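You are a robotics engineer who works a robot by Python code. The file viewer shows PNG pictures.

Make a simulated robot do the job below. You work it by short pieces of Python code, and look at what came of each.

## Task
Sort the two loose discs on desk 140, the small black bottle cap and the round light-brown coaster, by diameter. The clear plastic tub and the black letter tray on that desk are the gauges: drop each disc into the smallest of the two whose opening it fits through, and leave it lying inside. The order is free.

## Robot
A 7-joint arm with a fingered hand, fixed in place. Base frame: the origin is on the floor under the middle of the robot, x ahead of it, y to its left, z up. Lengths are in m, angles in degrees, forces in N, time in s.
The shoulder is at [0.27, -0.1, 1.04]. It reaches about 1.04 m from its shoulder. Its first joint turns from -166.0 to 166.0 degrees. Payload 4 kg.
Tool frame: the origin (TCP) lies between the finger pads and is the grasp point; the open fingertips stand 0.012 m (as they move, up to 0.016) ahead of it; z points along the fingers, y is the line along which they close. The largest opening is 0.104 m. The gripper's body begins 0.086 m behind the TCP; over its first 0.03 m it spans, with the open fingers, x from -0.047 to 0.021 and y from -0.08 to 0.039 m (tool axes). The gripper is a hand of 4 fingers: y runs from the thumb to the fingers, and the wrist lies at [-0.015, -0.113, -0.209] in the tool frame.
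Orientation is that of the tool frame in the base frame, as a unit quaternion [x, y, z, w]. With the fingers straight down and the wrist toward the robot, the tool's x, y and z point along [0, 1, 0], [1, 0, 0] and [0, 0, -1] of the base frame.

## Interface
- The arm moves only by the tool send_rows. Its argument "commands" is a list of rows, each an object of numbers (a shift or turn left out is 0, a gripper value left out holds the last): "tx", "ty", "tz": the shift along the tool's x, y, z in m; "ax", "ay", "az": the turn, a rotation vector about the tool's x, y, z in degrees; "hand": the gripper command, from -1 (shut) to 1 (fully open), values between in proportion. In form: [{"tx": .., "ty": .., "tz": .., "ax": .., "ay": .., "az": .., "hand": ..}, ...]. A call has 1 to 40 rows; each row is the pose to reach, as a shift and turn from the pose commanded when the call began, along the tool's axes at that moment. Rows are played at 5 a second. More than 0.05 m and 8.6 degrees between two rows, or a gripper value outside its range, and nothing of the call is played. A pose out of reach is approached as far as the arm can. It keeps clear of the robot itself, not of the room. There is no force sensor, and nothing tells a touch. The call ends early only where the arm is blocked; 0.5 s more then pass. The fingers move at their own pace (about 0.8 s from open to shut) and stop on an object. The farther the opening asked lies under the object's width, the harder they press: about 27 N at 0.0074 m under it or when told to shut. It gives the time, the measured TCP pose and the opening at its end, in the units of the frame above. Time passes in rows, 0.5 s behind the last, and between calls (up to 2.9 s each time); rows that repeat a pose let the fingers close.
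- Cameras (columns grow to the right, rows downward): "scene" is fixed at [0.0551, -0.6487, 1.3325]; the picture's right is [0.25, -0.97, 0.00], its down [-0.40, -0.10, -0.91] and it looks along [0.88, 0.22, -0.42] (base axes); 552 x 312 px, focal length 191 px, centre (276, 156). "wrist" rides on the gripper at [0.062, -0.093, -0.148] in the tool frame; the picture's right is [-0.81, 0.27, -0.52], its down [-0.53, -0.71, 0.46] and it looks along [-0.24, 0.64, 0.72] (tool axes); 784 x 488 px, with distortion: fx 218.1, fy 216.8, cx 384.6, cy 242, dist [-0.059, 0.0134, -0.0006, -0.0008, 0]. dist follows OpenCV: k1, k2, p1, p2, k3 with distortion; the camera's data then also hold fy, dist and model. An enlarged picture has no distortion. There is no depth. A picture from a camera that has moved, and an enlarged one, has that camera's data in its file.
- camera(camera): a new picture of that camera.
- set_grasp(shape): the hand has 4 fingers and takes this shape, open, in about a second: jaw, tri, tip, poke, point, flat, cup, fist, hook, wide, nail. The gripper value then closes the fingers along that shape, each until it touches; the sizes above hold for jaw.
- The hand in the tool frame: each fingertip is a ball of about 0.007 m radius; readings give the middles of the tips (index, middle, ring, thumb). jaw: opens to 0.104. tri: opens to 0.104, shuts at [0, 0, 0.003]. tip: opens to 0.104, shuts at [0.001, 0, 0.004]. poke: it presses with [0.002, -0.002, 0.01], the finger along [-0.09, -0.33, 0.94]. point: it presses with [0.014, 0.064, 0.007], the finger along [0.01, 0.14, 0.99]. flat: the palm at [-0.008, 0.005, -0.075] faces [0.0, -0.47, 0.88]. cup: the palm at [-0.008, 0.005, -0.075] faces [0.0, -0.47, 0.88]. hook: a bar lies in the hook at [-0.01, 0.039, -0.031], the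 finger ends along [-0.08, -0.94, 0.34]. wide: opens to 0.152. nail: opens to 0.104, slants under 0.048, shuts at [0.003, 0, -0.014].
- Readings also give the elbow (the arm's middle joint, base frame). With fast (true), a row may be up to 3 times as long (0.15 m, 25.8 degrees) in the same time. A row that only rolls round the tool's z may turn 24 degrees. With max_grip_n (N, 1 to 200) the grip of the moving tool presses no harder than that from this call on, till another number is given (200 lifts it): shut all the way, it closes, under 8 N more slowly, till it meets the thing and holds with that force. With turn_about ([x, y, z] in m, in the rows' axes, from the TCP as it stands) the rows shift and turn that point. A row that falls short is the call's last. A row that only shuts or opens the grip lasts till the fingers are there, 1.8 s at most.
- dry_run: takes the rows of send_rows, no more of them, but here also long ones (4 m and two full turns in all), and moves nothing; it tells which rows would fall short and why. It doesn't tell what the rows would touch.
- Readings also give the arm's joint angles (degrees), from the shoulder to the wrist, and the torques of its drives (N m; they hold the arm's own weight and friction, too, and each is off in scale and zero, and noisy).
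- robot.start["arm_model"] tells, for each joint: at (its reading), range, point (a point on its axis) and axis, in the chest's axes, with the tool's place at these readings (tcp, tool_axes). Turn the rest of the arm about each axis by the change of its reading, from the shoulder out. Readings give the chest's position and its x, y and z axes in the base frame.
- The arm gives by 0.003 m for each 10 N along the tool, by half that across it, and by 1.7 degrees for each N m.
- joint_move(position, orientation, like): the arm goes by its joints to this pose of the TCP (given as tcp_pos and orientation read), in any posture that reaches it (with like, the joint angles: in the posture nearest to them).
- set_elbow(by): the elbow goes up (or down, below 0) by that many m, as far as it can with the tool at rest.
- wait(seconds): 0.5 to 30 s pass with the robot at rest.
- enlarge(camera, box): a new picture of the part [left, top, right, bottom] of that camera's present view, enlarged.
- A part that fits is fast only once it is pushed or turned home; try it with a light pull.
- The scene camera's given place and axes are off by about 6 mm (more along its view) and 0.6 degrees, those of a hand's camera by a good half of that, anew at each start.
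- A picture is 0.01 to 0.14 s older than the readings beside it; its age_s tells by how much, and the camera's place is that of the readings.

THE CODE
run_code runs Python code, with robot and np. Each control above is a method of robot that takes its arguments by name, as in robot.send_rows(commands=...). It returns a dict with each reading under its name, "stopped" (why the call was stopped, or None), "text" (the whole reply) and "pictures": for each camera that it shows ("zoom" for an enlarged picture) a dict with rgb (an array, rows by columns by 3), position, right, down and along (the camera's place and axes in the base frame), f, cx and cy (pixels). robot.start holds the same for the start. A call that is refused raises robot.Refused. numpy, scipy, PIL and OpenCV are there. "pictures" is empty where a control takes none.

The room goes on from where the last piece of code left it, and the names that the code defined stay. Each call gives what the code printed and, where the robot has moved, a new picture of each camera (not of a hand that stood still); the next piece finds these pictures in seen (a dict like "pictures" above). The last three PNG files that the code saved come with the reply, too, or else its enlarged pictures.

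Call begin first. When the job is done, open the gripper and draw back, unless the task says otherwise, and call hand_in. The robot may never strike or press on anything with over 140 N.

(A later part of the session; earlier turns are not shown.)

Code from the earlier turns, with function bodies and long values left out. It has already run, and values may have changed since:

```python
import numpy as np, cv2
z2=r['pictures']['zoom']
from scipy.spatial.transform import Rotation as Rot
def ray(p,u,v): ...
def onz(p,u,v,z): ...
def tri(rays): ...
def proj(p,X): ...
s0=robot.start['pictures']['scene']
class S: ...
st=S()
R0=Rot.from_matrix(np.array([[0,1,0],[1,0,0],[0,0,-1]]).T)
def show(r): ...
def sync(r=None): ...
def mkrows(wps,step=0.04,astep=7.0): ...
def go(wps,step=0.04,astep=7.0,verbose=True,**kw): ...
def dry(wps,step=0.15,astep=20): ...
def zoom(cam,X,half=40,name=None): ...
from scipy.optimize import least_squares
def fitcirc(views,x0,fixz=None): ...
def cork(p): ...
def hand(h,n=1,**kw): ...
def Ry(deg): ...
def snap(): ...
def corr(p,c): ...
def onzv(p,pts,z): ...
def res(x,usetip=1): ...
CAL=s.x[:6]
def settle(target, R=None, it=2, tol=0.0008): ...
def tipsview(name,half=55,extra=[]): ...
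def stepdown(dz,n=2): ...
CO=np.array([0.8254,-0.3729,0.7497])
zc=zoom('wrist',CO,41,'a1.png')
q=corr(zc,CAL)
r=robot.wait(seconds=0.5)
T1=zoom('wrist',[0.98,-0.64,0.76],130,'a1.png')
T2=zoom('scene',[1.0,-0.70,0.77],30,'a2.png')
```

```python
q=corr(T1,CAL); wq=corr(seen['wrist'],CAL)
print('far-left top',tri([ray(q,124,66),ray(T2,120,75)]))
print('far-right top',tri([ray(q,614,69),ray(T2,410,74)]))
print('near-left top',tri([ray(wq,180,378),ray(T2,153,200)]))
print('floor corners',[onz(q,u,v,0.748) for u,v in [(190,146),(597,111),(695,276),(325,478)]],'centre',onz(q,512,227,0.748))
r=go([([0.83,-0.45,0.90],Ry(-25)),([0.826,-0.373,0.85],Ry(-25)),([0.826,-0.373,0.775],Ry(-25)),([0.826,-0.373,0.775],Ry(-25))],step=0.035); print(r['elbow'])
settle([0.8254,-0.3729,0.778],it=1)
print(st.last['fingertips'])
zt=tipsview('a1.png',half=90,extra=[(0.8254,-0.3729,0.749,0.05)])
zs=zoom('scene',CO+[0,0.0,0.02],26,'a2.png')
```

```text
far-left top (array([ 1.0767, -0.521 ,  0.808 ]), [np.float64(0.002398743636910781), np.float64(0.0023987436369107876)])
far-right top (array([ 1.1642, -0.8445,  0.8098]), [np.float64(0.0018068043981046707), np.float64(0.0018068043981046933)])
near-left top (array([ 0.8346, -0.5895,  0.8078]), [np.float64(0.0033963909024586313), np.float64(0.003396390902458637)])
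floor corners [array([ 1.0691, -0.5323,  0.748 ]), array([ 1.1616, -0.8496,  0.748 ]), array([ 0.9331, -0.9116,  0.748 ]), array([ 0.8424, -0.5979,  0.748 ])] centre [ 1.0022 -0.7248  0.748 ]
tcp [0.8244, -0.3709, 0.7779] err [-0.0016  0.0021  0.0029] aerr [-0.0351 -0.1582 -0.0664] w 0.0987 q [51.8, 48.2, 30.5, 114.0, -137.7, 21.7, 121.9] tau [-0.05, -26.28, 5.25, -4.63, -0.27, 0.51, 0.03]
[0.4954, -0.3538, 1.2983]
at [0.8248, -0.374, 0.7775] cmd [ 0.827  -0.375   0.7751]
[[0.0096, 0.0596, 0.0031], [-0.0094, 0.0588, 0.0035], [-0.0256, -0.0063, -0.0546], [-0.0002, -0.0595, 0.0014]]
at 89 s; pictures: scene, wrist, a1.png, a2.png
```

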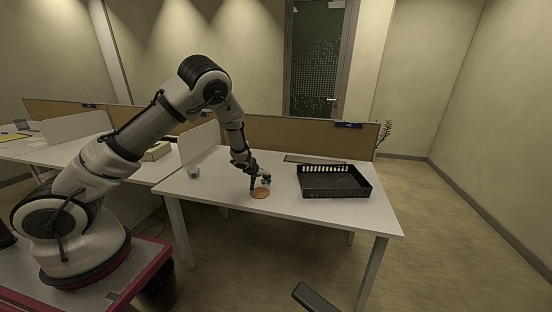

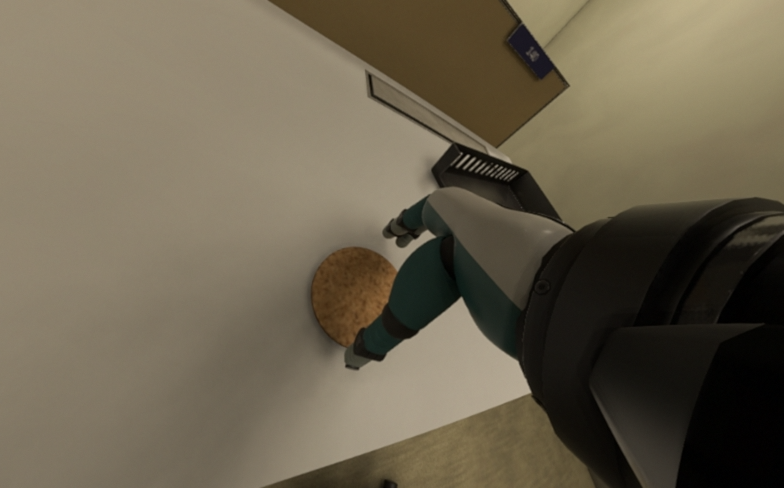

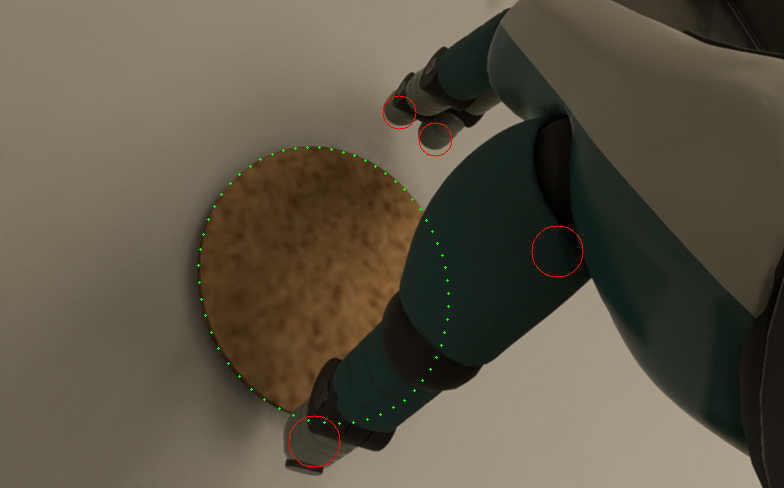

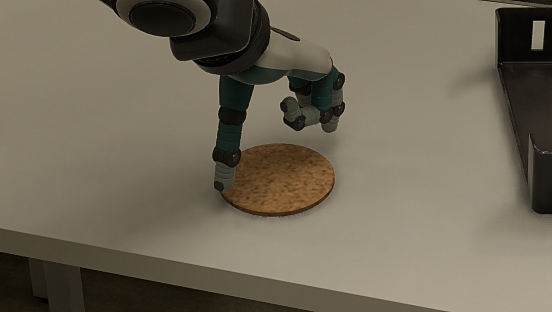

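```python
go([(st.p+[-0.0005,0.001,0],None)],verbose=False)
for dz in [0.008,0.005,0.003,0.003,0.002]:
    r=stepdown(dz)
    if r['joint torques'][1]>-24.5: print('touch'); break
print(st.last['fingertips'])
zt=tipsview('a1.png',half=90,extra=[(0.8254,-0.3729,0.749,0.05)])
zs=zoom('scene',CO+[0,0.0,0.02],26,'a2.png')
```

```text
cmd 0.7671 tcp [0.8236, -0.3744, 0.771] d 0.0039 [0.844, 0.537, 0.001, 0.001] tau [-0.56, -25.14, 4.91, -5.34, -0.24, 0.36, -0.04] tipz [0.0031, 0.0035, -0.0546, 0.0014] w 0.0987
cmd 0.7621 tcp [0.8255, -0.3726, 0.7654] d 0.0033 [0.844, 0.537, 0.001, 0.0] tau [-0.55, -25.42, 4.89, -5.1, -0.28, 0.48, 0.01] tipz [0.0031, 0.0035, -0.0546, 0.0014] w 0.0987
cmd 0.7591 tcp [0.8245, -0.3715, 0.7631] d 0.0040 [0.844, 0.537, 0.001, 0.001] tau [0.15, -25.46, 4.98, -4.84, -0.27, 0.49, 0.07] tipz [0.0031, 0.0035, -0.0546, 0.0014] w 0.0987
cmd 0.7561 tcp [0.8258, -0.3731, 0.7591] d 0.0030 [0.844, 0.537, 0.001, 0.001] tau [0.21, -25.86, 5.33, -4.92, -0.27, 0.47, 0.06] tipz [0.0031, 0.0035, -0.0546, 0.0014] w 0.0987
cmd 0.7541 tcp [0.8261, -0.3728, 0.7561] d 0.0020 [0.844, 0.537, 0.001, 0.001] tau [-0.02, -25.45, 5.55, -4.8, -0.32, 0.45, 0.08] tipz [0.0031, 0.0035, -0.0546, 0.0014] w 0.0987
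[[0.0096, 0.0596, 0.0031], [-0.0094, 0.0588, 0.0035], [-0.0256, -0.0063, -0.0546], [-0.0002, -0.0595, 0.0014]]
at 92 s; pictures: scene, wrist, a1.png, a2.png
```

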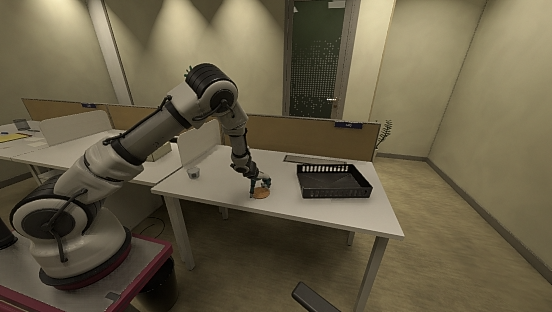

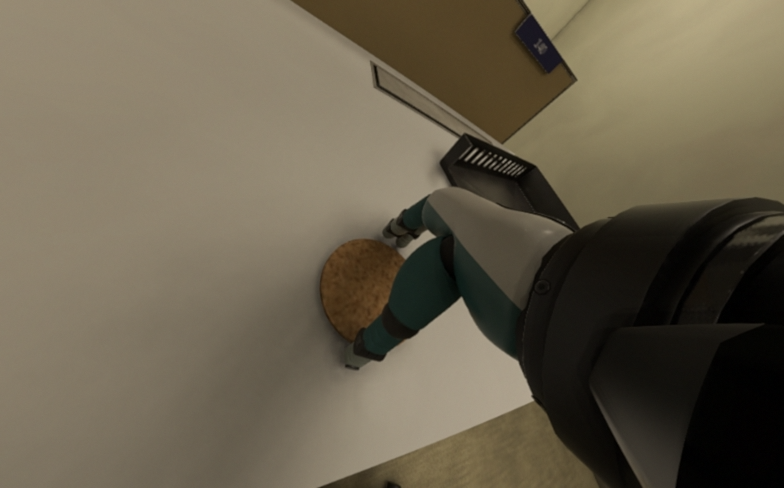

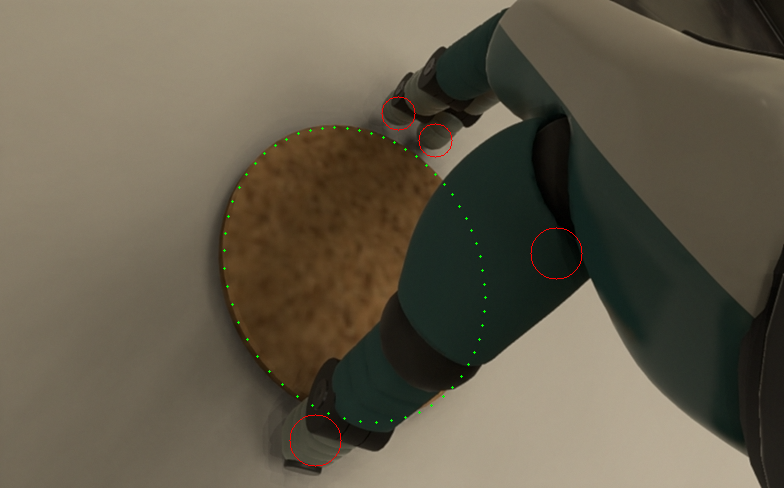

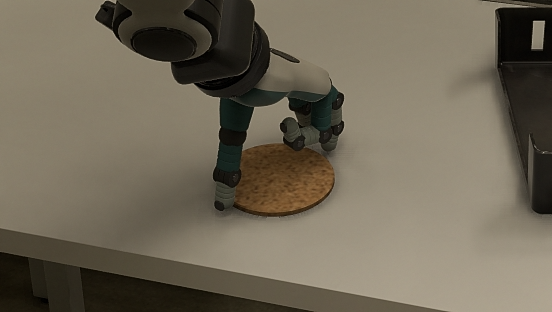

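```python
for i in range(6):
    r=stepdown(0.0012)
    if r['joint torques'][1]>-23.6: print('touch'); break
print(st.last['fingertips'])
zt=tipsview('a1.png',half=90,extra=[(0.8254,-0.3729,0.749,0.05)])
zs=zoom('scene',CO+[0,0.0,0.02],26,'a2.png')
```

```text
cmd 0.7529 tcp [0.8262, -0.3745, 0.7558] d 0.0029 [0.844, 0.537, 0.001, 0.001] tau [-0.38, -26.06, 5.42, -5.32, -0.31, 0.32, 0.02] tipz [0.0031, 0.0035, -0.0546, 0.0014] w 0.0987
cmd 0.7517 tcp [0.8265, -0.3742, 0.7541] d 0.0024 [0.844, 0.537, 0.001, 0.001] tau [0.05, -25.72, 5.39, -4.34, -0.33, 0.46, 0.09] tipz [0.0031, 0.0035, -0.0546, 0.0014] w 0.0987
cmd 0.7505 tcp [0.8265, -0.3726, 0.7528] d 0.0023 [0.844, 0.537, 0.001, 0.001] tau [-0.2, -25.36, 5.08, -4.48, -0.25, 0.38, 0.03] tipz [0.0031, 0.0035, -0.0546, 0.0014] w 0.0987
cmd 0.7493 tcp [0.8262, -0.3725, 0.7525] d 0.0032 [0.844, 0.537, 0.001, 0.003] tau [0.26, -24.62, 4.78, -3.95, -0.17, 0.32, 0.07] tipz [0.0031, 0.0039, -0.0546, 0.0014] w 0.0987
cmd 0.7481 tcp [0.8256, -0.3729, 0.7522] d 0.0041 [0.844, 0.536, 0.002, 0.003] tau [0.26, -23.2, 4.32, -3.74, -0.08, 0.17, 0.01] tipz [0.0031, 0.0022, -0.0546, 0.0014] w 0.0981
touch
[[0.0096, 0.0596, 0.0031], [-0.0099, 0.0606, 0.0022], [-0.0256, -0.0063, -0.0546], [-0.0002, -0.0595, 0.0014]]
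at 95 s; pictures: scene, wrist, a1.png, a2.png
```

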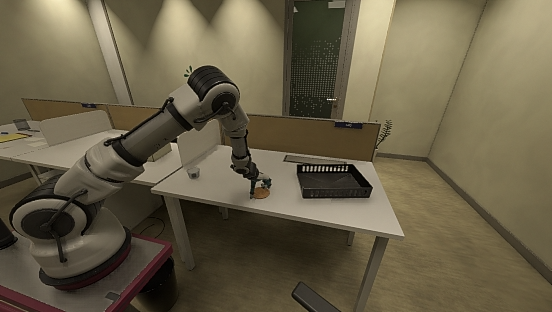

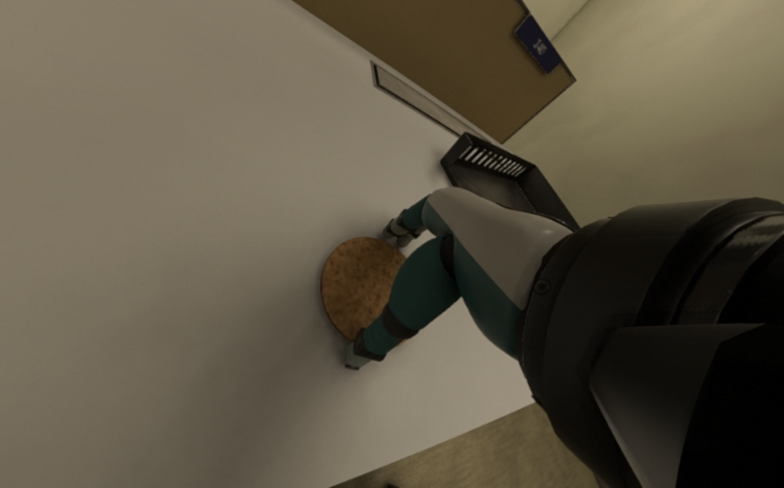

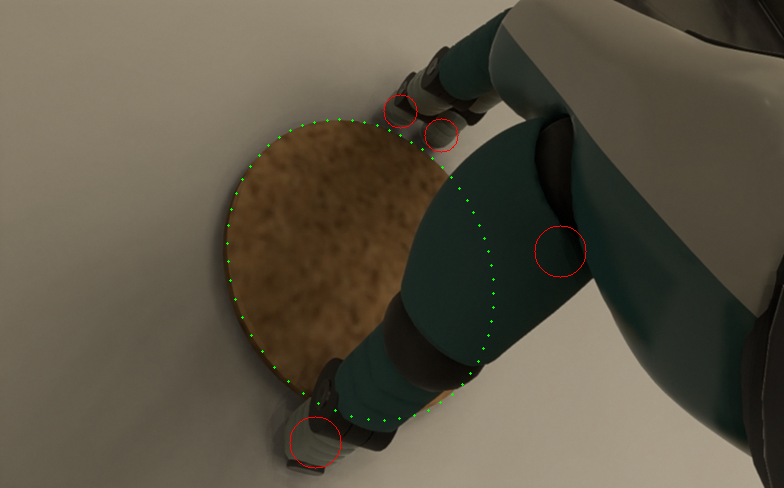

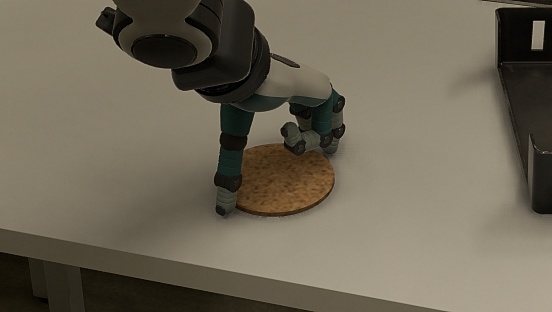

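```python
r=hand(-1,5,max_grip_n=7); print(r['width'],r['fingertips'],r['joint torques'],r['tcp_pos'])
zt=tipsview('a1.png',half=90,extra=[(0.8254,-0.3729,0.749,0.05)])
r=go([(st.p+[0,0,0.004],None),(st.p+[0,0,0.008],None),(st.p+[0,0,0.014],None),(st.p+[0,0,0.02],None),(st.p+[0,0,0.02],None)]); print(r['width'],r['fingertips'])
zs=zoom('scene',CO+[0,0.0,0.02],26,'a2.png')
zt=tipsview('a3.png',half=90,extra=[(0.8254,-0.3729,0.749,0.05)])
```

```text
0.0898 [[0.0102, 0.0555, 0.0031], [-0.0088, 0.0559, 0.0041], [-0.0246, -0.0066, -0.0608], [0.0, -0.052, 0.0027]] [-0.03, -22.7, 4.34, -3.16, -0.05, 0.03, -0.03] [0.826, -0.3746, 0.7533]
tcp [0.8247, -0.3738, 0.7714] err [-0.0018  0.0002  0.0033] aerr [-0.0967 -0.0616 -0.0049] w 0.0614 q [52.0, 49.0, 30.5, 113.7, -138.6, 22.1, 122.2] tau [-0.26, -25.72, 4.99, -5.05, -0.08, 0.4, 0.0]
0.0614 [[0.0079, 0.0407, 0.0028], [-0.0088, 0.0411, 0.0046], [-0.024, -0.0072, -0.0561], [0.0009, -0.0347, 0.0029]]
at 98 s; pictures: scene, wrist, a1.png, a2.png, a3.png
```

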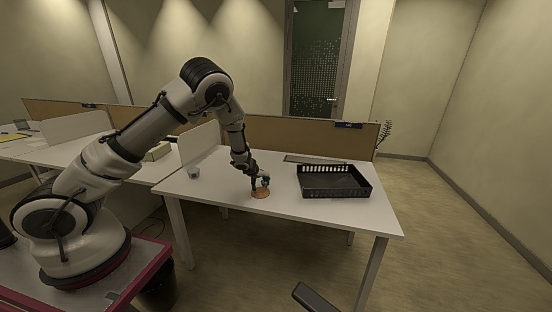

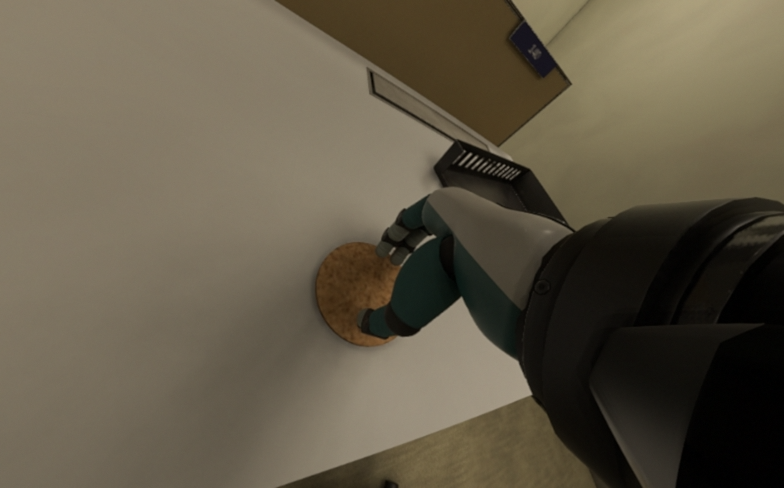

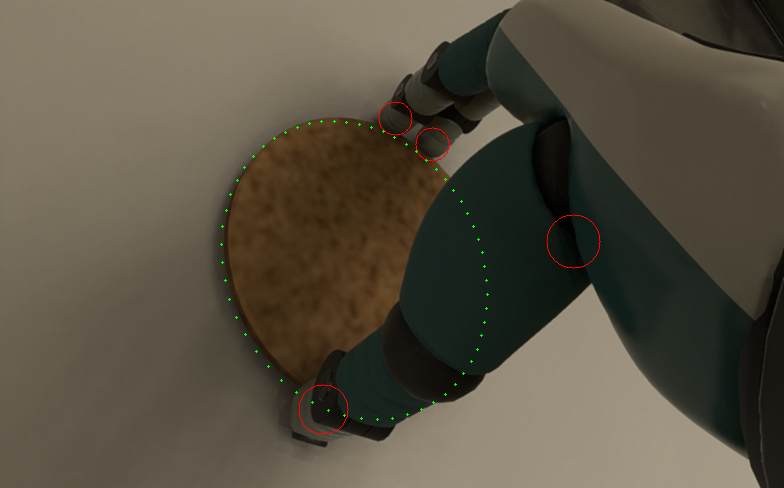

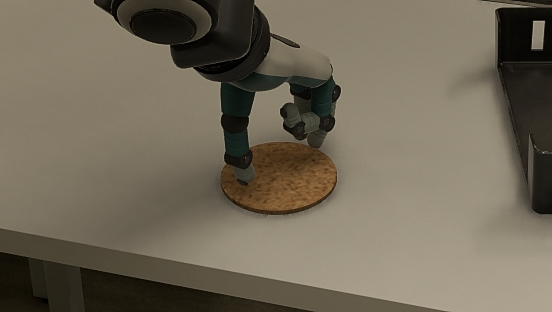

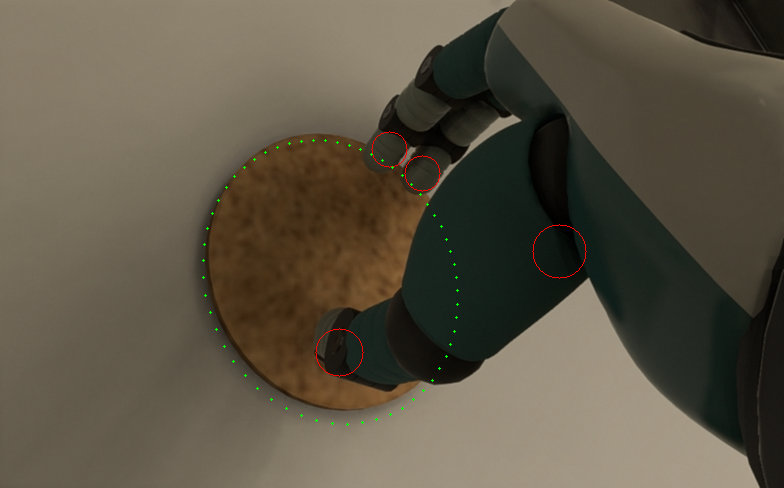

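```python
r=hand(1,4,max_grip_n=200); print(r['width'],r['fingertips'])
def findco(z,guess,ztop=0.7485,show=False):
    q=corr(z,CAL); c=cork(z); X=onzv(q,c[::3],ztop)
    g=np.array(guess[:2])
    for tol in [0.012,0.005,0.002,0.0012]:
        m=np.abs(np.hypot(*(X[:,:2]-g).T)-0.0497)<tol
        g=least_squares(lambda y:(np.hypot(*(X[m,:2]-y).T)-0.0497)*1000,g,loss='soft_l1',f_scale=0.3,x_scale=0.01).x
    if show: print('inliers',m.sum(),len(m))
    return np.r_[g,ztop]
zt=tipsview('a1.png',half=90)
CO=findco(zt,CO,show=True); print(CO)
zt=tipsview('a1.png',half=90,extra=[(*CO,0.05)])
```

```text
0.0974 [[0.009, 0.0571, 0.003], [-0.0083, 0.0586, 0.004], [-0.024, -0.0072, -0.0561], [0.0006, -0.0609, 0.0009]]
inliers 153 285
[ 0.8294 -0.3746  0.7485]
at 107 s; pictures: scene, wrist, a1.png
```

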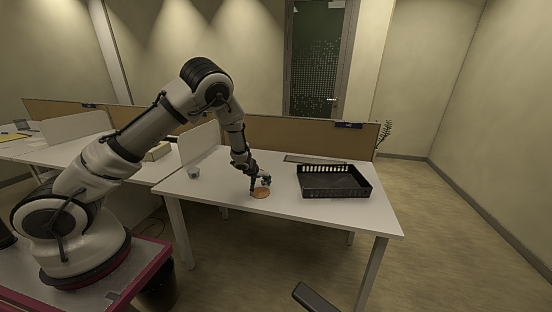

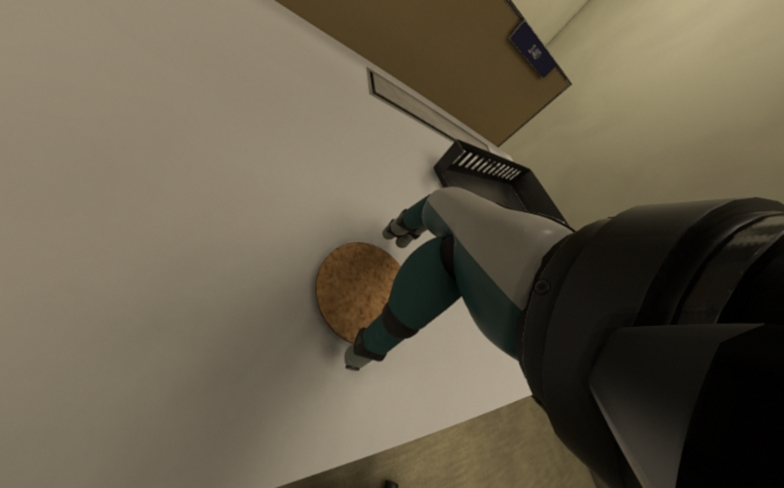

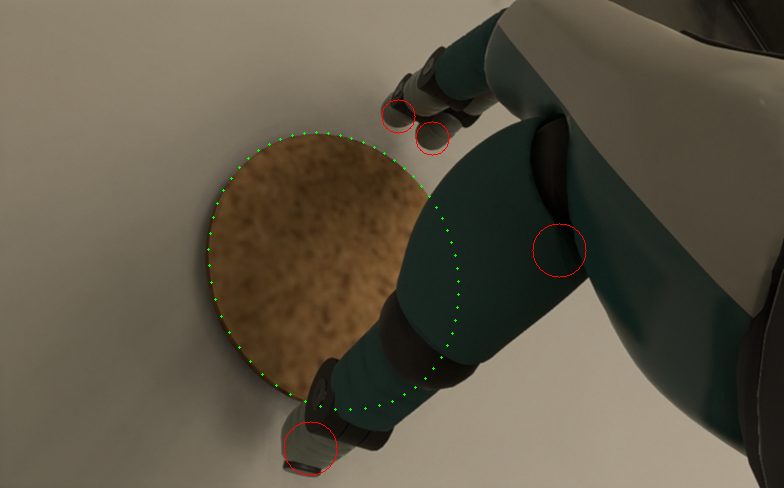

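```python
Rg=Ry(-25)*Rot.from_euler('x',-0.8,degrees=True)
off=np.array([0.001,-0.0008,0])
p=np.r_[CO[:2],0.765]+off
go([(p,Rg)]*2)
for dz in [0.008,0.004,0.003,0.002,0.0015]:
    r=stepdown(dz)
    if r['joint torques'][1]>-22.3: print('touch'); break
print(r['fingertips'])
zt=tipsview('a1.png',half=90,extra=[(*CO,0.05)])
zs=zoom('scene',CO+[0,0.0,0.02],26,'a2.png')
```

```text
tcp [0.8295, -0.3759, 0.7672] err [-0.0009 -0.0005  0.0022] aerr [ 0.0401  0.1273 -0.0665] w 0.0974 q [52.2, 50.0, 31.0, 113.0, -139.4, 22.9, 122.4] tau [-0.59, -26.19, 5.02, -5.19, -0.14, 0.48, 0.01]
cmd 0.7570 tcp [0.8294, -0.3748, 0.7573] d 0.0003 [0.844, 0.537, 0.003, 0.006] tau [0.1, -25.75, 5.46, -5.09, -0.31, 0.52, 0.08] tipz [0.003, 0.004, -0.0561, 0.0009] w 0.0974
cmd 0.7530 tcp [0.831, -0.3742, 0.7535] d 0.0005 [0.844, 0.537, 0.002, 0.005] tau [-0.09, -25.99, 5.2, -4.77, -0.32, 0.47, 0.1] tipz [0.003, 0.004, -0.0561, 0.0009] w 0.0974
cmd 0.7500 tcp [0.8296, -0.3764, 0.7518] d 0.0018 [0.844, 0.536, 0.004, 0.006] tau [0.19, -24.92, 5.18, -4.34, -0.2, 0.46, 0.06] tipz [0.003, 0.004, -0.0561, 0.0009] w 0.0973
cmd 0.7480 tcp [0.8298, -0.3757, 0.7523] d 0.0043 [0.843, 0.537, 0.005, 0.01] tau [0.27, -22.68, 4.71, -3.61, -0.04, 0.25, 0.04] tipz [0.003, 0.0027, -0.0561, 0.0009] w 0.0967
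cmd 0.7465 tcp [0.8299, -0.3759, 0.7526] d 0.0061 [0.843, 0.537, 0.005, 0.011] tau [0.04, -21.98, 4.16, -3.7, 0.0, 0.19, 0.09] tipz [0.003, 0.0039, -0.0561, 0.0009] w 0.0968
touch
[[0.009, 0.0571, 0.003], [-0.0092, 0.0591, 0.0039], [-0.024, -0.0072, -0.0561], [0.0006, -0.0609, 0.0009]]
at 113 s; pictures: scene, wrist, a1.png, a2.png
```

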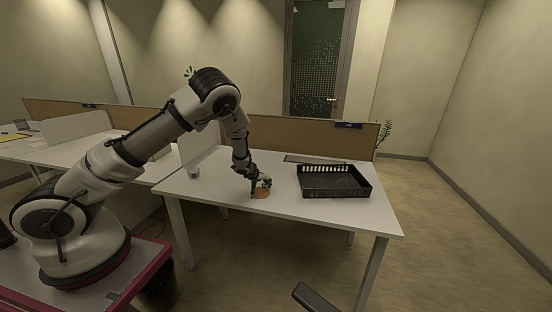

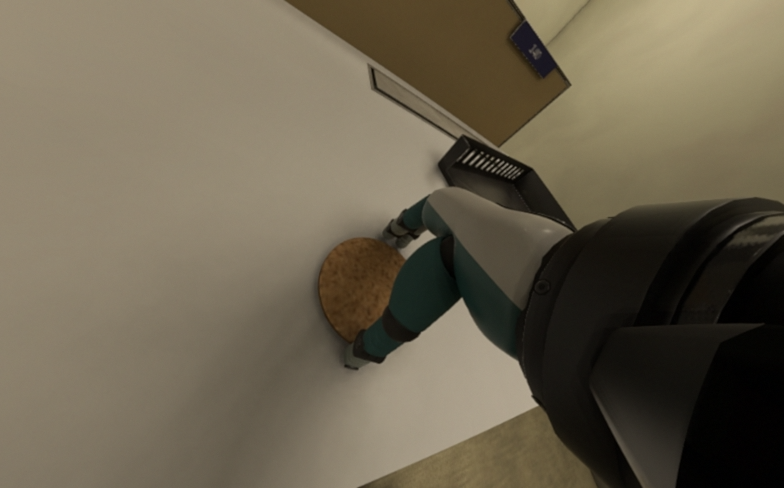

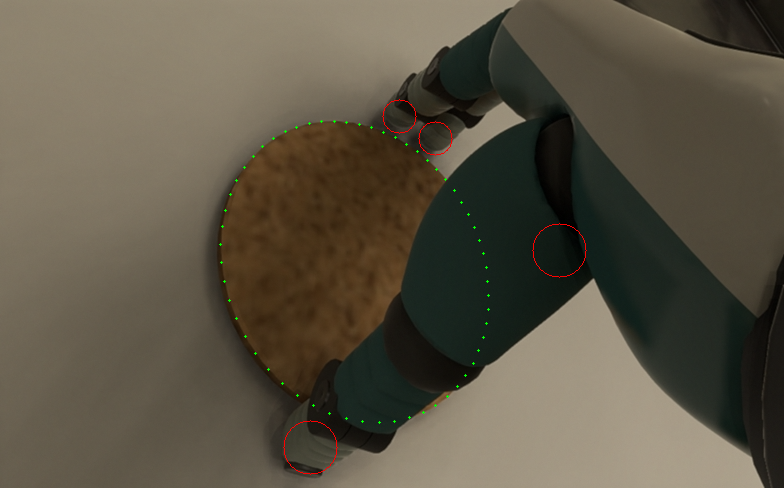

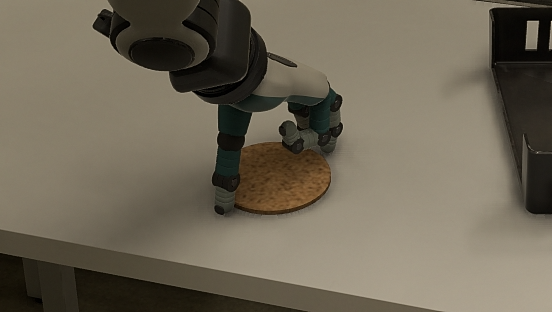

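```python
r=hand(-1,5,max_grip_n=3); print(r['width'],r['fingertips'],r['joint torques'],r['tcp_pos'],r['orientation'])
zt=tipsview('a1.png',half=90,extra=[(*CO,0.05)])
for dz in [0.002,0.002,0.002,0.002,0.003]:
    r=stepdown(-dz); print('    ',r['fingertips'])
    if r['width']<0.086: break
zs=zoom('scene',CO+[0,0.0,0.02],26,'a2.png')
zt=tipsview('a3.png',half=90,extra=[(*CO,0.05)])
```

```text
0.0929 [[0.0091, 0.0566, 0.0044], [-0.0088, 0.0567, 0.0048], [-0.0253, -0.0068, -0.059], [-0.0003, -0.0527, 0.003]] [0.15, -21.3, 3.51, -2.82, -0.03, 0.02, 0.02] [0.8292, -0.3765, 0.7528] [0.844, 0.537, 0.004, 0.008]
cmd 0.7485 tcp [0.829, -0.3761, 0.7529] d 0.0044 [0.844, 0.537, 0.004, 0.008] tau [-0.32, -22.79, 5.01, -3.03, -0.09, -0.02, 0.06] tipz [0.0044, 0.0048, -0.06, 0.003] w 0.0929
     [[0.0091, 0.0566, 0.0044], [-0.0088, 0.0567, 0.0048], [-0.025, -0.0057, -0.06], [-0.0003, -0.0527, 0.003]]
cmd 0.7505 tcp [0.829, -0.377, 0.753] d 0.0025 [0.844, 0.537, 0.004, 0.006] tau [-0.67, -24.71, 4.68, -4.06, -0.12, 0.24, 0.01] tipz [0.0044, 0.0039, -0.06, 0.004] w 0.0929
     [[0.0091, 0.0566, 0.0044], [-0.0095, 0.0558, 0.0039], [-0.025, -0.0057, -0.06], [0.0002, -0.0518, 0.004]]
cmd 0.7525 tcp [0.8287, -0.3751, 0.7559] d 0.0034 [0.844, 0.537, 0.003, 0.005] tau [-0.9, -25.79, 4.55, -4.52, -0.08, 0.29, -0.01] tipz [0.0036, 0.0039, -0.06, 0.0038] w 0.0926
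     [[0.0077, 0.0557, 0.0036], [-0.0094, 0.0553, 0.0039], [-0.025, -0.0057, -0.06], [-0.0003, -0.0508, 0.0038]]
cmd 0.7545 tcp [0.8279, -0.3754, 0.7563] d 0.0018 [0.844, 0.537, 0.004, 0.006] tau [-0.82, -25.58, 4.83, -4.82, -0.16, 0.32, 0.03] tipz [0.0043, 0.0043, -0.06, 0.0032] w 0.0922
     [[0.0079, 0.0544, 0.0043], [-0.0089, 0.0536, 0.0043], [-0.025, -0.0057, -0.06], [-0.0001, -0.0505, 0.0032]]
cmd 0.7575 tcp [0.828, -0.3761, 0.7587] d 0.0012 [0.844, 0.536, 0.003, 0.006] tau [-0.64, -25.66, 4.83, -5.05, -0.16, 0.36, 0.03] tipz [0.0052, 0.0057, -0.06, 0.0041] w 0.0922
     [[0.0089, 0.0517, 0.0052], [-0.009, 0.0539, 0.0057], [-0.025, -0.0057, -0.06], [-0.0006, -0.0474, 0.0041]]
at 120 s; pictures: scene, wrist, a1.png, a2.png, a3.png
```

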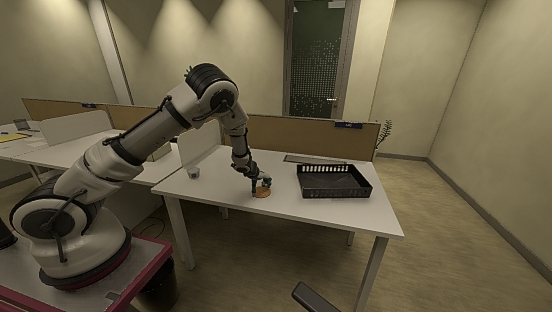

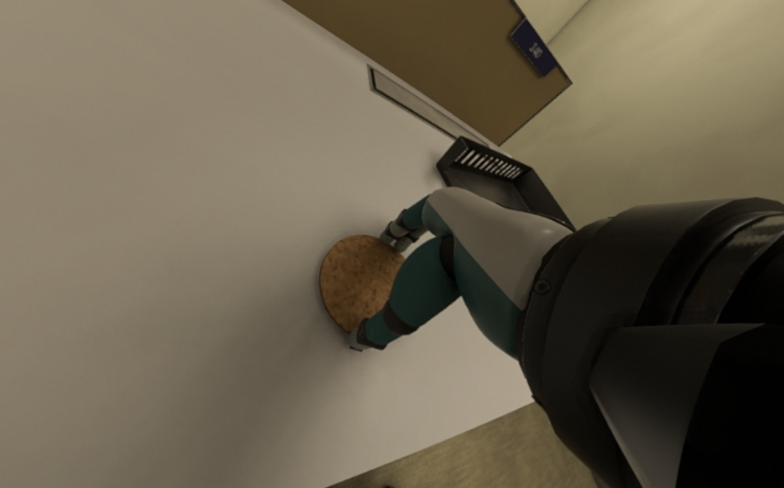

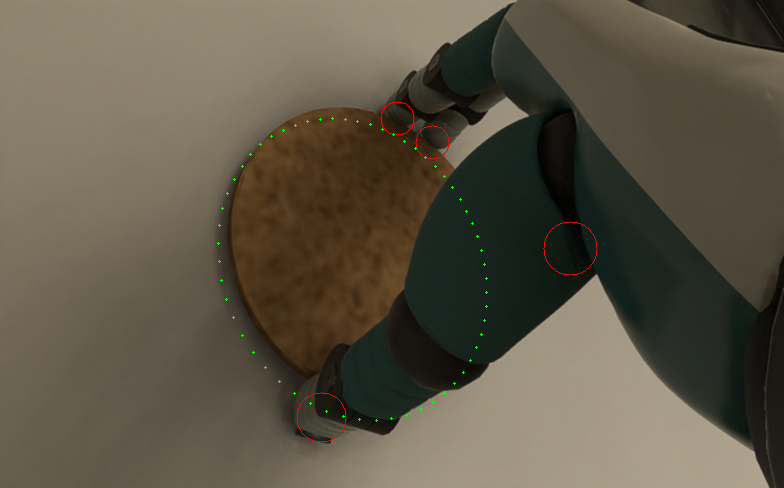

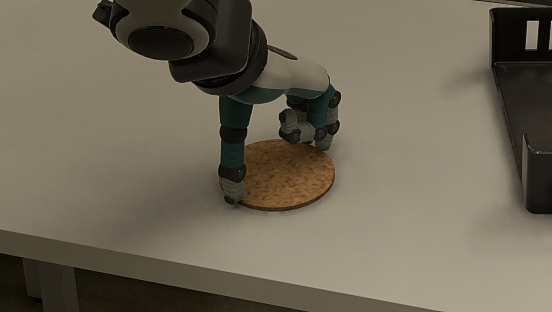

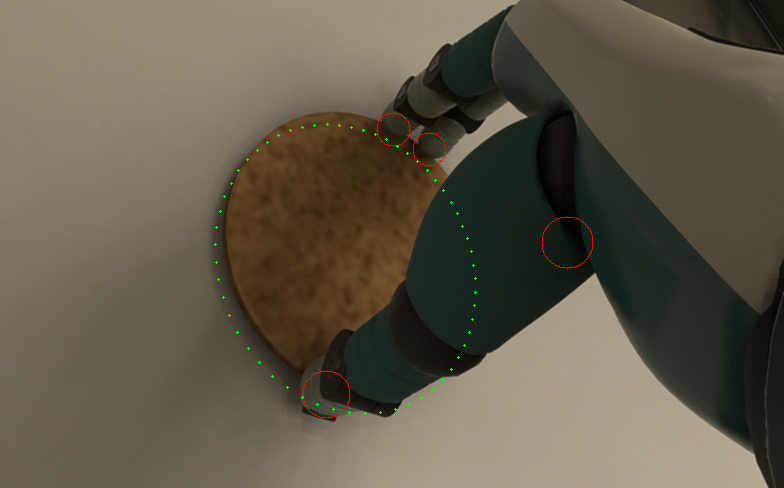

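```python
r=hand(1,3,max_grip_n=200)
r=go([(st.p+[0,0,0.03],None),([0.77,-0.42,0.83],Ry(0)),([0.77,-0.42,0.83],Ry(0))],step=0.025); print(r['elbow'])
r=robot.wait(seconds=0.5); st.last=r
zc=zoom('wrist',CO,80,'a1.png'); CO=findco(zc,CO+[0.006,-0.003,0],show=True); print(CO)
ze=zoom('wrist',[0.715,-0.36,0.743],110,'a2.png')
zs=zoom('scene',[0.715,-0.37,0.74],40,'a3.png')
```

```text
tcp [0.7693, -0.4202, 0.8324] err [-0.0007 -0.0002  0.0024] aerr [-0.1621 -0.1621  0.3242] w 0.0967 q [69.7, 43.9, 37.5, 113.4, -147.1, -2.3, 100.1] tau [-0.57, -24.03, 4.96, -5.8, 0.18, 0.01, 0.05]
[0.4001, -0.3882, 1.3257]
inliers 204 204
[ 0.8324 -0.3755  0.7485]
at 130 s; pictures: scene, wrist, a1.png, a2.png, a3.png
```

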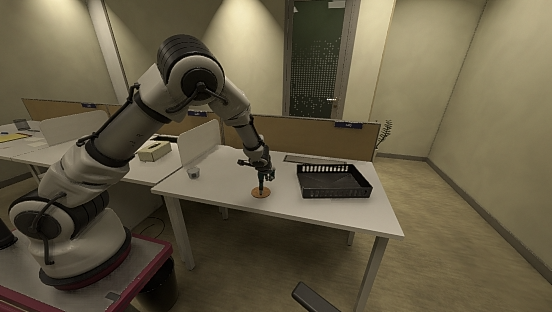

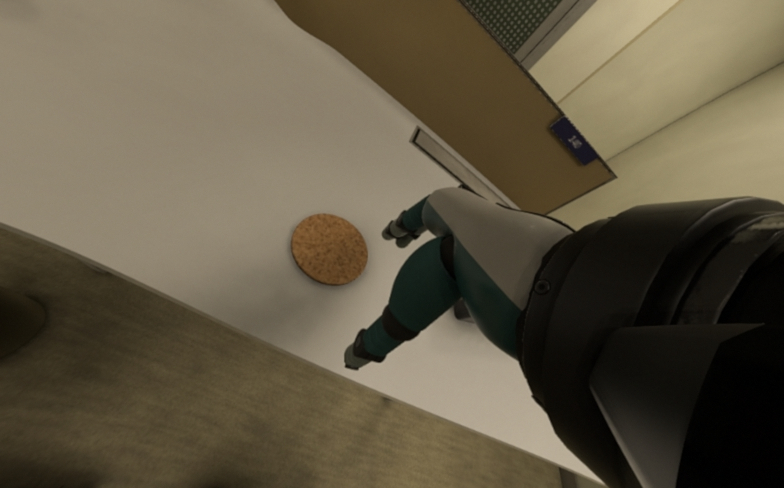

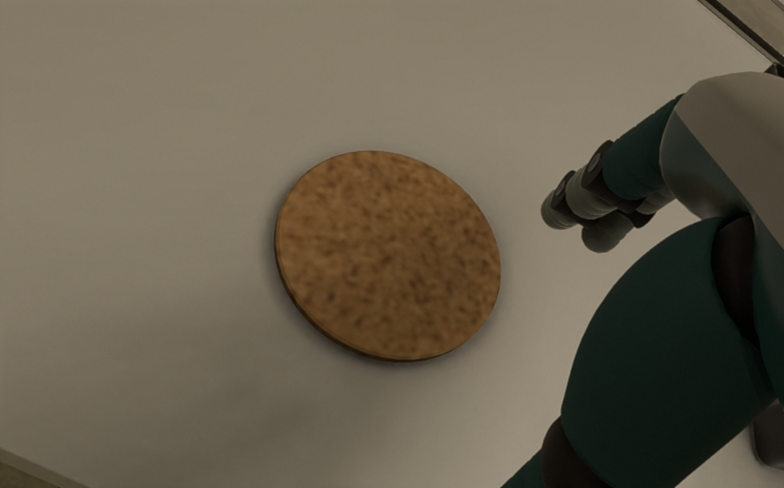

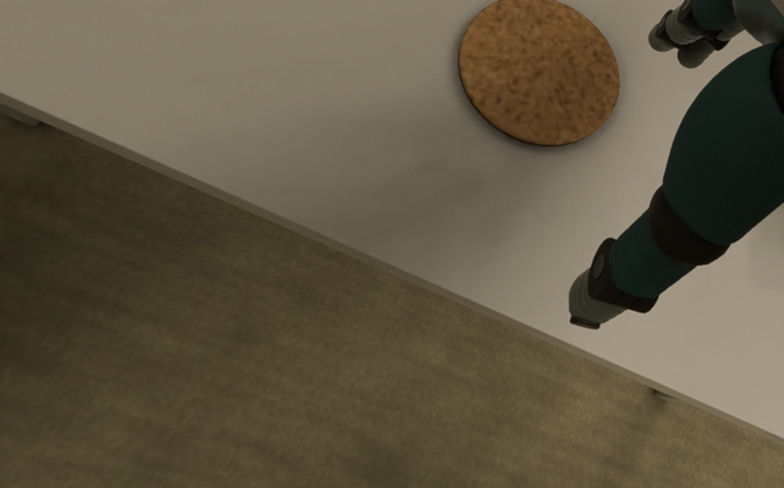

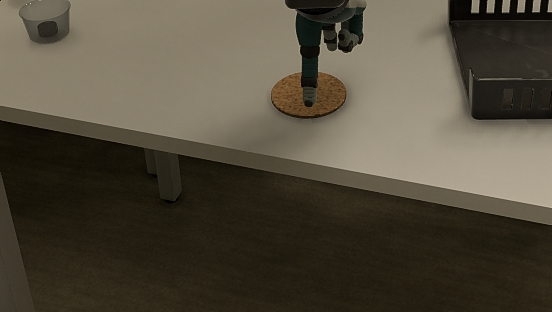

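```python
q=corr(ze,CAL); g=cv2.GaussianBlur(ze['rgb'].astype(np.float32).mean(2),(0,0),1.0)
ZD=0.7435
for u in [60,160,260,400,500,600,740]:
    v0=int(92+(440-92)*u/784); col=g[v0-12:v0+22,u]; d=-np.diff(col); i=np.argsort(-d)[:4]
    vv=v0-12+i[0]+0.5
    print(u,v0-12+i,d[i].round(1),onz(q,u,vv,ZD))
print('scene edge',[onz(zs,u,v,ZD) for u,v in [(0,106),(276,156),(550,207)]], onz(zs,276,171,ZD-0.025))
print('coaster by scene',onz(zs,309,94,0.7485))
print('chair arm',onz(s0,303,287,0.68),'cart corner',[onz(s0,171,245,z) for z in (0.5,0.6,0.7)])
am=robot.start['arm_model']; CH=np.array([0.2715,-0.0018,1.0386])
def fk(qd):
    T=np.eye(4); pts=[]
    for i in range(7):
        a=np.array(am['axis'][i]);a=a/np.linalg.norm(a);p=np.array(am['point'][i])
        pts.append((T@np.r_[p,1])[:3]+CH)
        Rm=Rot.from_rotvec(a*np.radians(qd[i]-am['at'][i])).as_matrix()
        M=np.eye(4);M[:3,:3]=Rm;M[:3,3]=p-Rm@p;T=T@M
    return (T@np.r_[am['tcp'],1])[:3]+CH, Rot.from_matrix(T[:3,:3]@np.array(am['tool_axes']).T), np.array(pts)
print(fk(st.last['joint angles'])[0],st.last['tcp_pos'])
lo,hi=np.array(am['range']).T
def ik(p,R,q0,w=0.002):
    def f(qd):
        pp,RR,_=fk(qd); return np.r_[(pp-p)*1000,np.degrees((RR*R.inv()).as_rotvec())*3,w*(qd-q0)]
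    s=least_squares(f,np.clip(q0,lo+1,hi-1),bounds=(lo,hi)); return s.x,np.linalg.norm(s.fun[:6])
def RP(yaw,pitch):
    d=np.array([np.cos(np.radians(yaw)),np.sin(np.radians(yaw)),0]);up=np.array([0,0,1.]);c,s_=np.cos(np.radians(pitch)),np.sin(np.radians(pitch))
    z=c*d-s_*up; y=-s_*d-c*up; return Rot.from_matrix(np.stack([np.cross(y,z),y,z],1))
for yaw in [0,-20]:
  for q0 in [[45,30,0,130,0,-40,-150],[45,30,0,130,180,40,0],[45,30,0,130,-160,40,0],[45,30,0,130,0,-40,150]]:
    qq,e=ik(np.array([0.695,-0.39,0.746]),RP(yaw,0),np.array(q0,float)); print(yaw,qq.round(0),round(e,2),fk(qq)[2][[3,5]].round(2).tolist())
```

```text
60 [118 117 119 129] [14.1 11.7 10.4  9.2] [ 0.7072 -0.2359  0.7435]
160 [162 161 163 172] [11.4  9.2  8.9  7.6] [ 0.7072 -0.2694  0.7435]
260 [206 207 205 216] [8.3 6.5 6.3 5.8] [ 0.7071 -0.3065  0.7435]
400 [268 269 267 277] [7.5 6.  5.4 2.6] [ 0.7069 -0.3659  0.7435]
500 [312 313 311 314] [12.7 11.   8.5  5.2] [ 0.7068 -0.4145  0.7435]
600 [356 357 355 358] [15.  14.7  8.8  8. ] [ 0.7067 -0.4695  0.7435]
740 [418 419 417 420] [14.8 14.2  8.7  7.4] [ 0.7064 -0.5599  0.7435]
scene edge [array([0.7176, 0.0167, 0.7435]), array([ 0.7136, -0.3688,  0.7435]), array([ 0.7083, -0.6875,  0.7435])] [ 0.7159 -0.3666  0.7185]
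coaster by scene [ 0.8361 -0.3697  0.7485]
chair arm [ 0.4572 -0.6379  0.68  ] cart corner [array([0.6095, 0.0539, 0.5   ]), array([ 0.5429, -0.0305,  0.6   ]), array([ 0.4763, -0.1149,  0.7   ])]
[ 0.7673 -0.4201  0.835 ] [0.7691, -0.4204, 0.8321]
0 [  27.   62.  -25.  133.  -46.  -77. -172.] 0.0 [[0.61, -0.3, 1.21], [0.49, -0.38, 0.86]]
0 [ 53.  57.   1. 133. 134.  59. -10.] 0.0 [[0.5, -0.4, 1.24], [0.49, -0.37, 0.86]]
0 [ 109.   92.   59.  133. -164.   30. -115.] 0.0 [[0.17, -0.51, 1.01], [0.49, -0.38, 0.86]]
0 [ 61.  58.   9. 133. -45. -54. 163.] 0.0 [[0.46, -0.43, 1.23], [0.49, -0.38, 0.86]]
-20 [  26.   60.  -15.  139.  -19.  -74. -172.] 0.0 [[0.61, -0.28, 1.22], [0.5, -0.3, 0.86]]
-20 [ 44.  58.   2. 139. 162.  68.  -9.] 0.0 [[0.55, -0.36, 1.23], [0.5, -0.3, 0.86]]
-20 [ 114.  118.   69.  139. -164.   64. -125.] 2.11 [[0.16, -0.45, 0.83], [0.5, -0.31, 0.86]]
-20 [ 52.  59.  11. 139. -16. -66. 163.] 0.0 [[0.51, -0.4, 1.23], [0.5, -0.3, 0.86]]
at 130 s; pictures: none, as the robot has not moved
```

```python
Rs=R0*Rot.from_euler('x',-0.5,degrees=True)
go([([0.834,-0.3755,0.79],Rs),([0.834,-0.3755,0.765],Rs),([0.834,-0.3755,0.765],Rs)],step=0.025)
print(st.last['fingertips'])
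settle([0.8335,-0.3755,0.7675],it=1)
for dz in [0.007,0.004,0.002]:
    r=stepdown(dz)
zt=tipsview('a1.png',half=90,extra=[(*CO,0.05)])
```

```text
tcp [0.8328, -0.3751, 0.7681] err [-0.0012  0.0004  0.0031] aerr [0.0803 0.0948 0.1624] w 0.0967 q [60.4, 53.8, 36.9, 108.2, -143.4, 6.3, 98.2] tau [0.11, -25.78, 6.7, -4.67, -0.07, 0.24, 0.01]
[[0.0088, 0.0571, 0.0029], [-0.0087, 0.0592, 0.0035], [-0.0247, -0.0069, -0.0554], [0.0, -0.0591, 0.0008]]
at [0.8334, -0.3765, 0.7672] cmd [ 0.8347 -0.3759  0.7644]
cmd 0.7574 tcp [0.8324, -0.3747, 0.76] d 0.0026 [0.707, 0.707, 0.003, 0.002] tau [0.05, -25.52, 6.42, -4.7, -0.11, 0.16, 0.01] tipz [0.0029, 0.0035, -0.0554, 0.0008] w 0.0967
cmd 0.7534 tcp [0.833, -0.3743, 0.7549] d 0.0015 [0.707, 0.707, 0.004, 0.001] tau [-0.04, -26.73, 6.83, -4.85, -0.1, 0.12, -0.02] tipz [0.0029, 0.0035, -0.0554, 0.0008] w 0.0967
cmd 0.7514 tcp [0.834, -0.3748, 0.7536] d 0.0022 [0.706, 0.708, 0.003, 0.002] tau [-0.6, -26.53, 6.06, -5.04, 0.01, 0.11, 0.04] tipz [0.0029, 0.0035, -0.0554, 0.0008] w 0.0967
at 136 s; pictures: scene, wrist, a1.png
```

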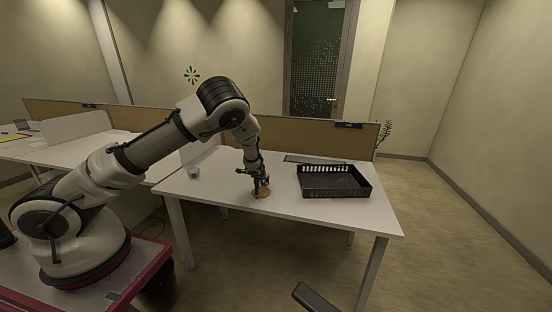

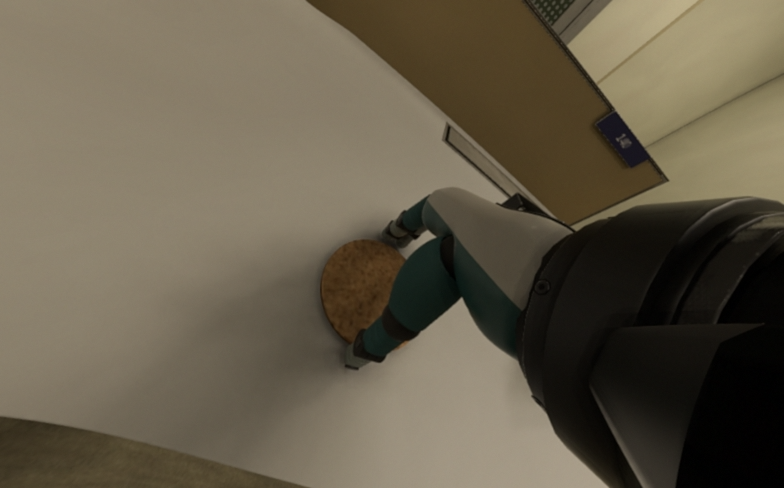

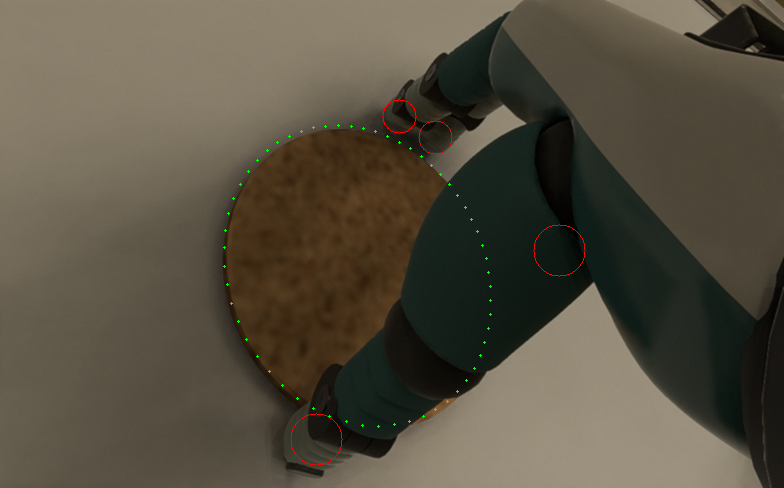

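```python
r=go([(st.p+[-0.06,0,-0.0003],None)]*2,step=0.005)
zt=tipsview('a1.png',half=90); CO=findco(zt,np.array(st.last['tcp_pos'])+[0.003,0,0],show=True); print(CO,st.last['fingertips'])
zt=tipsview('a1.png',half=90,extra=[(*CO,0.05)])
zs=zoom('scene',CO+[0,0.0,0.02],26,'a2.png')
```

```text
tcp [0.7741, -0.3763, 0.7542] err [-0.0006 -0.0004  0.0031] aerr [0.081  0.0948 0.0004] w 0.0967 q [72.3, 57.3, 45.5, 116.7, -142.9, 13.4, 89.4] tau [-0.68, -24.48, 7.76, -3.78, -0.13, -0.1, -0.01]
inliers 84 455
[ 0.7796 -0.3784  0.7485] [[0.0088, 0.0571, 0.0029], [-0.0087, 0.0592, 0.0035], [-0.0247, -0.0069, -0.0554], [0.0, -0.0591, 0.0008]]
at 142 s; pictures: scene, wrist, a1.png, a2.png
```

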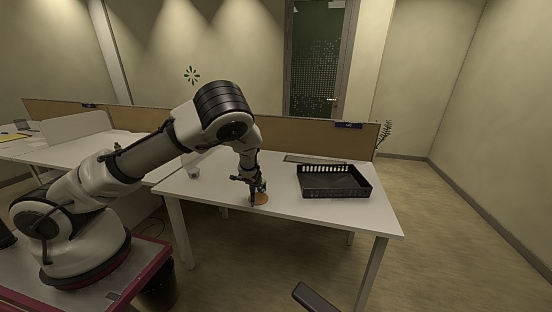

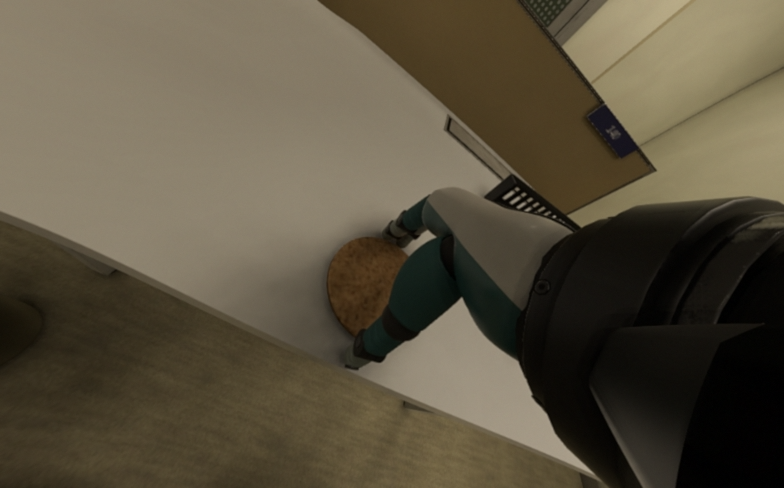

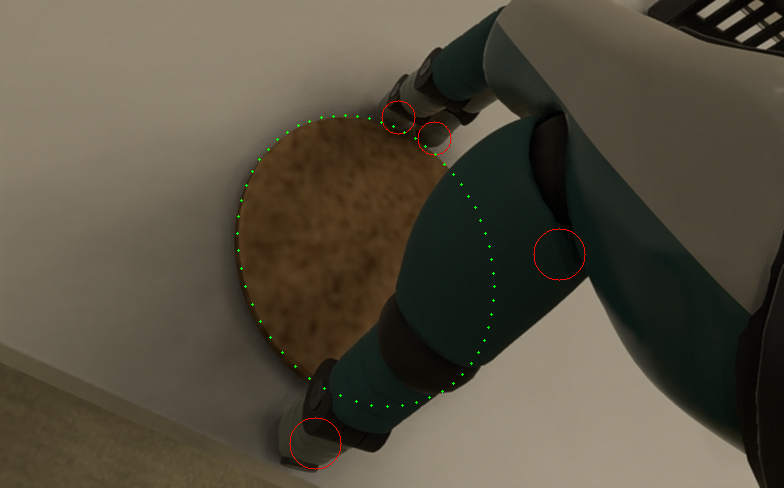

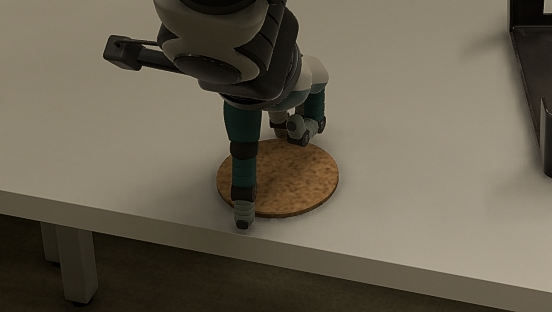

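```python
r=go([(st.p+[-0.046,-0.001,0],None)]*2,step=0.004); print(r['elbow'])
zt=tipsview('a1.png',half=90); CO=findco(zt,np.array(st.last['tcp_pos'])+[0.005,-0.002,0],show=True); print(CO,st.last['fingertips'])
zt=tipsview('a1.png',half=90,extra=[(*CO,0.05)])
zs=zoom('scene',CO+[0,0.0,0.02],26,'a2.png')
```

```text
tcp [0.7275, -0.3768, 0.7538] err [-0.0012  0.0001  0.0027] aerr [ 0.081  -0.0673  0.0004] w 0.0964 q [80.8, 58.7, 50.2, 123.1, -142.9, 16.8, 84.3] tau [-0.36, -23.02, 8.28, -2.74, -0.18, -0.03, 0.04]
[0.363, -0.466, 1.2365]
inliers 107 840
[ 0.7312 -0.3806  0.7485] [[0.0088, 0.0571, 0.0029], [-0.0087, 0.0592, 0.0035], [-0.0247, -0.0069, -0.0554], [0.0, -0.0591, 0.0008]]
at 148 s; pictures: scene, wrist, a1.png, a2.png
```

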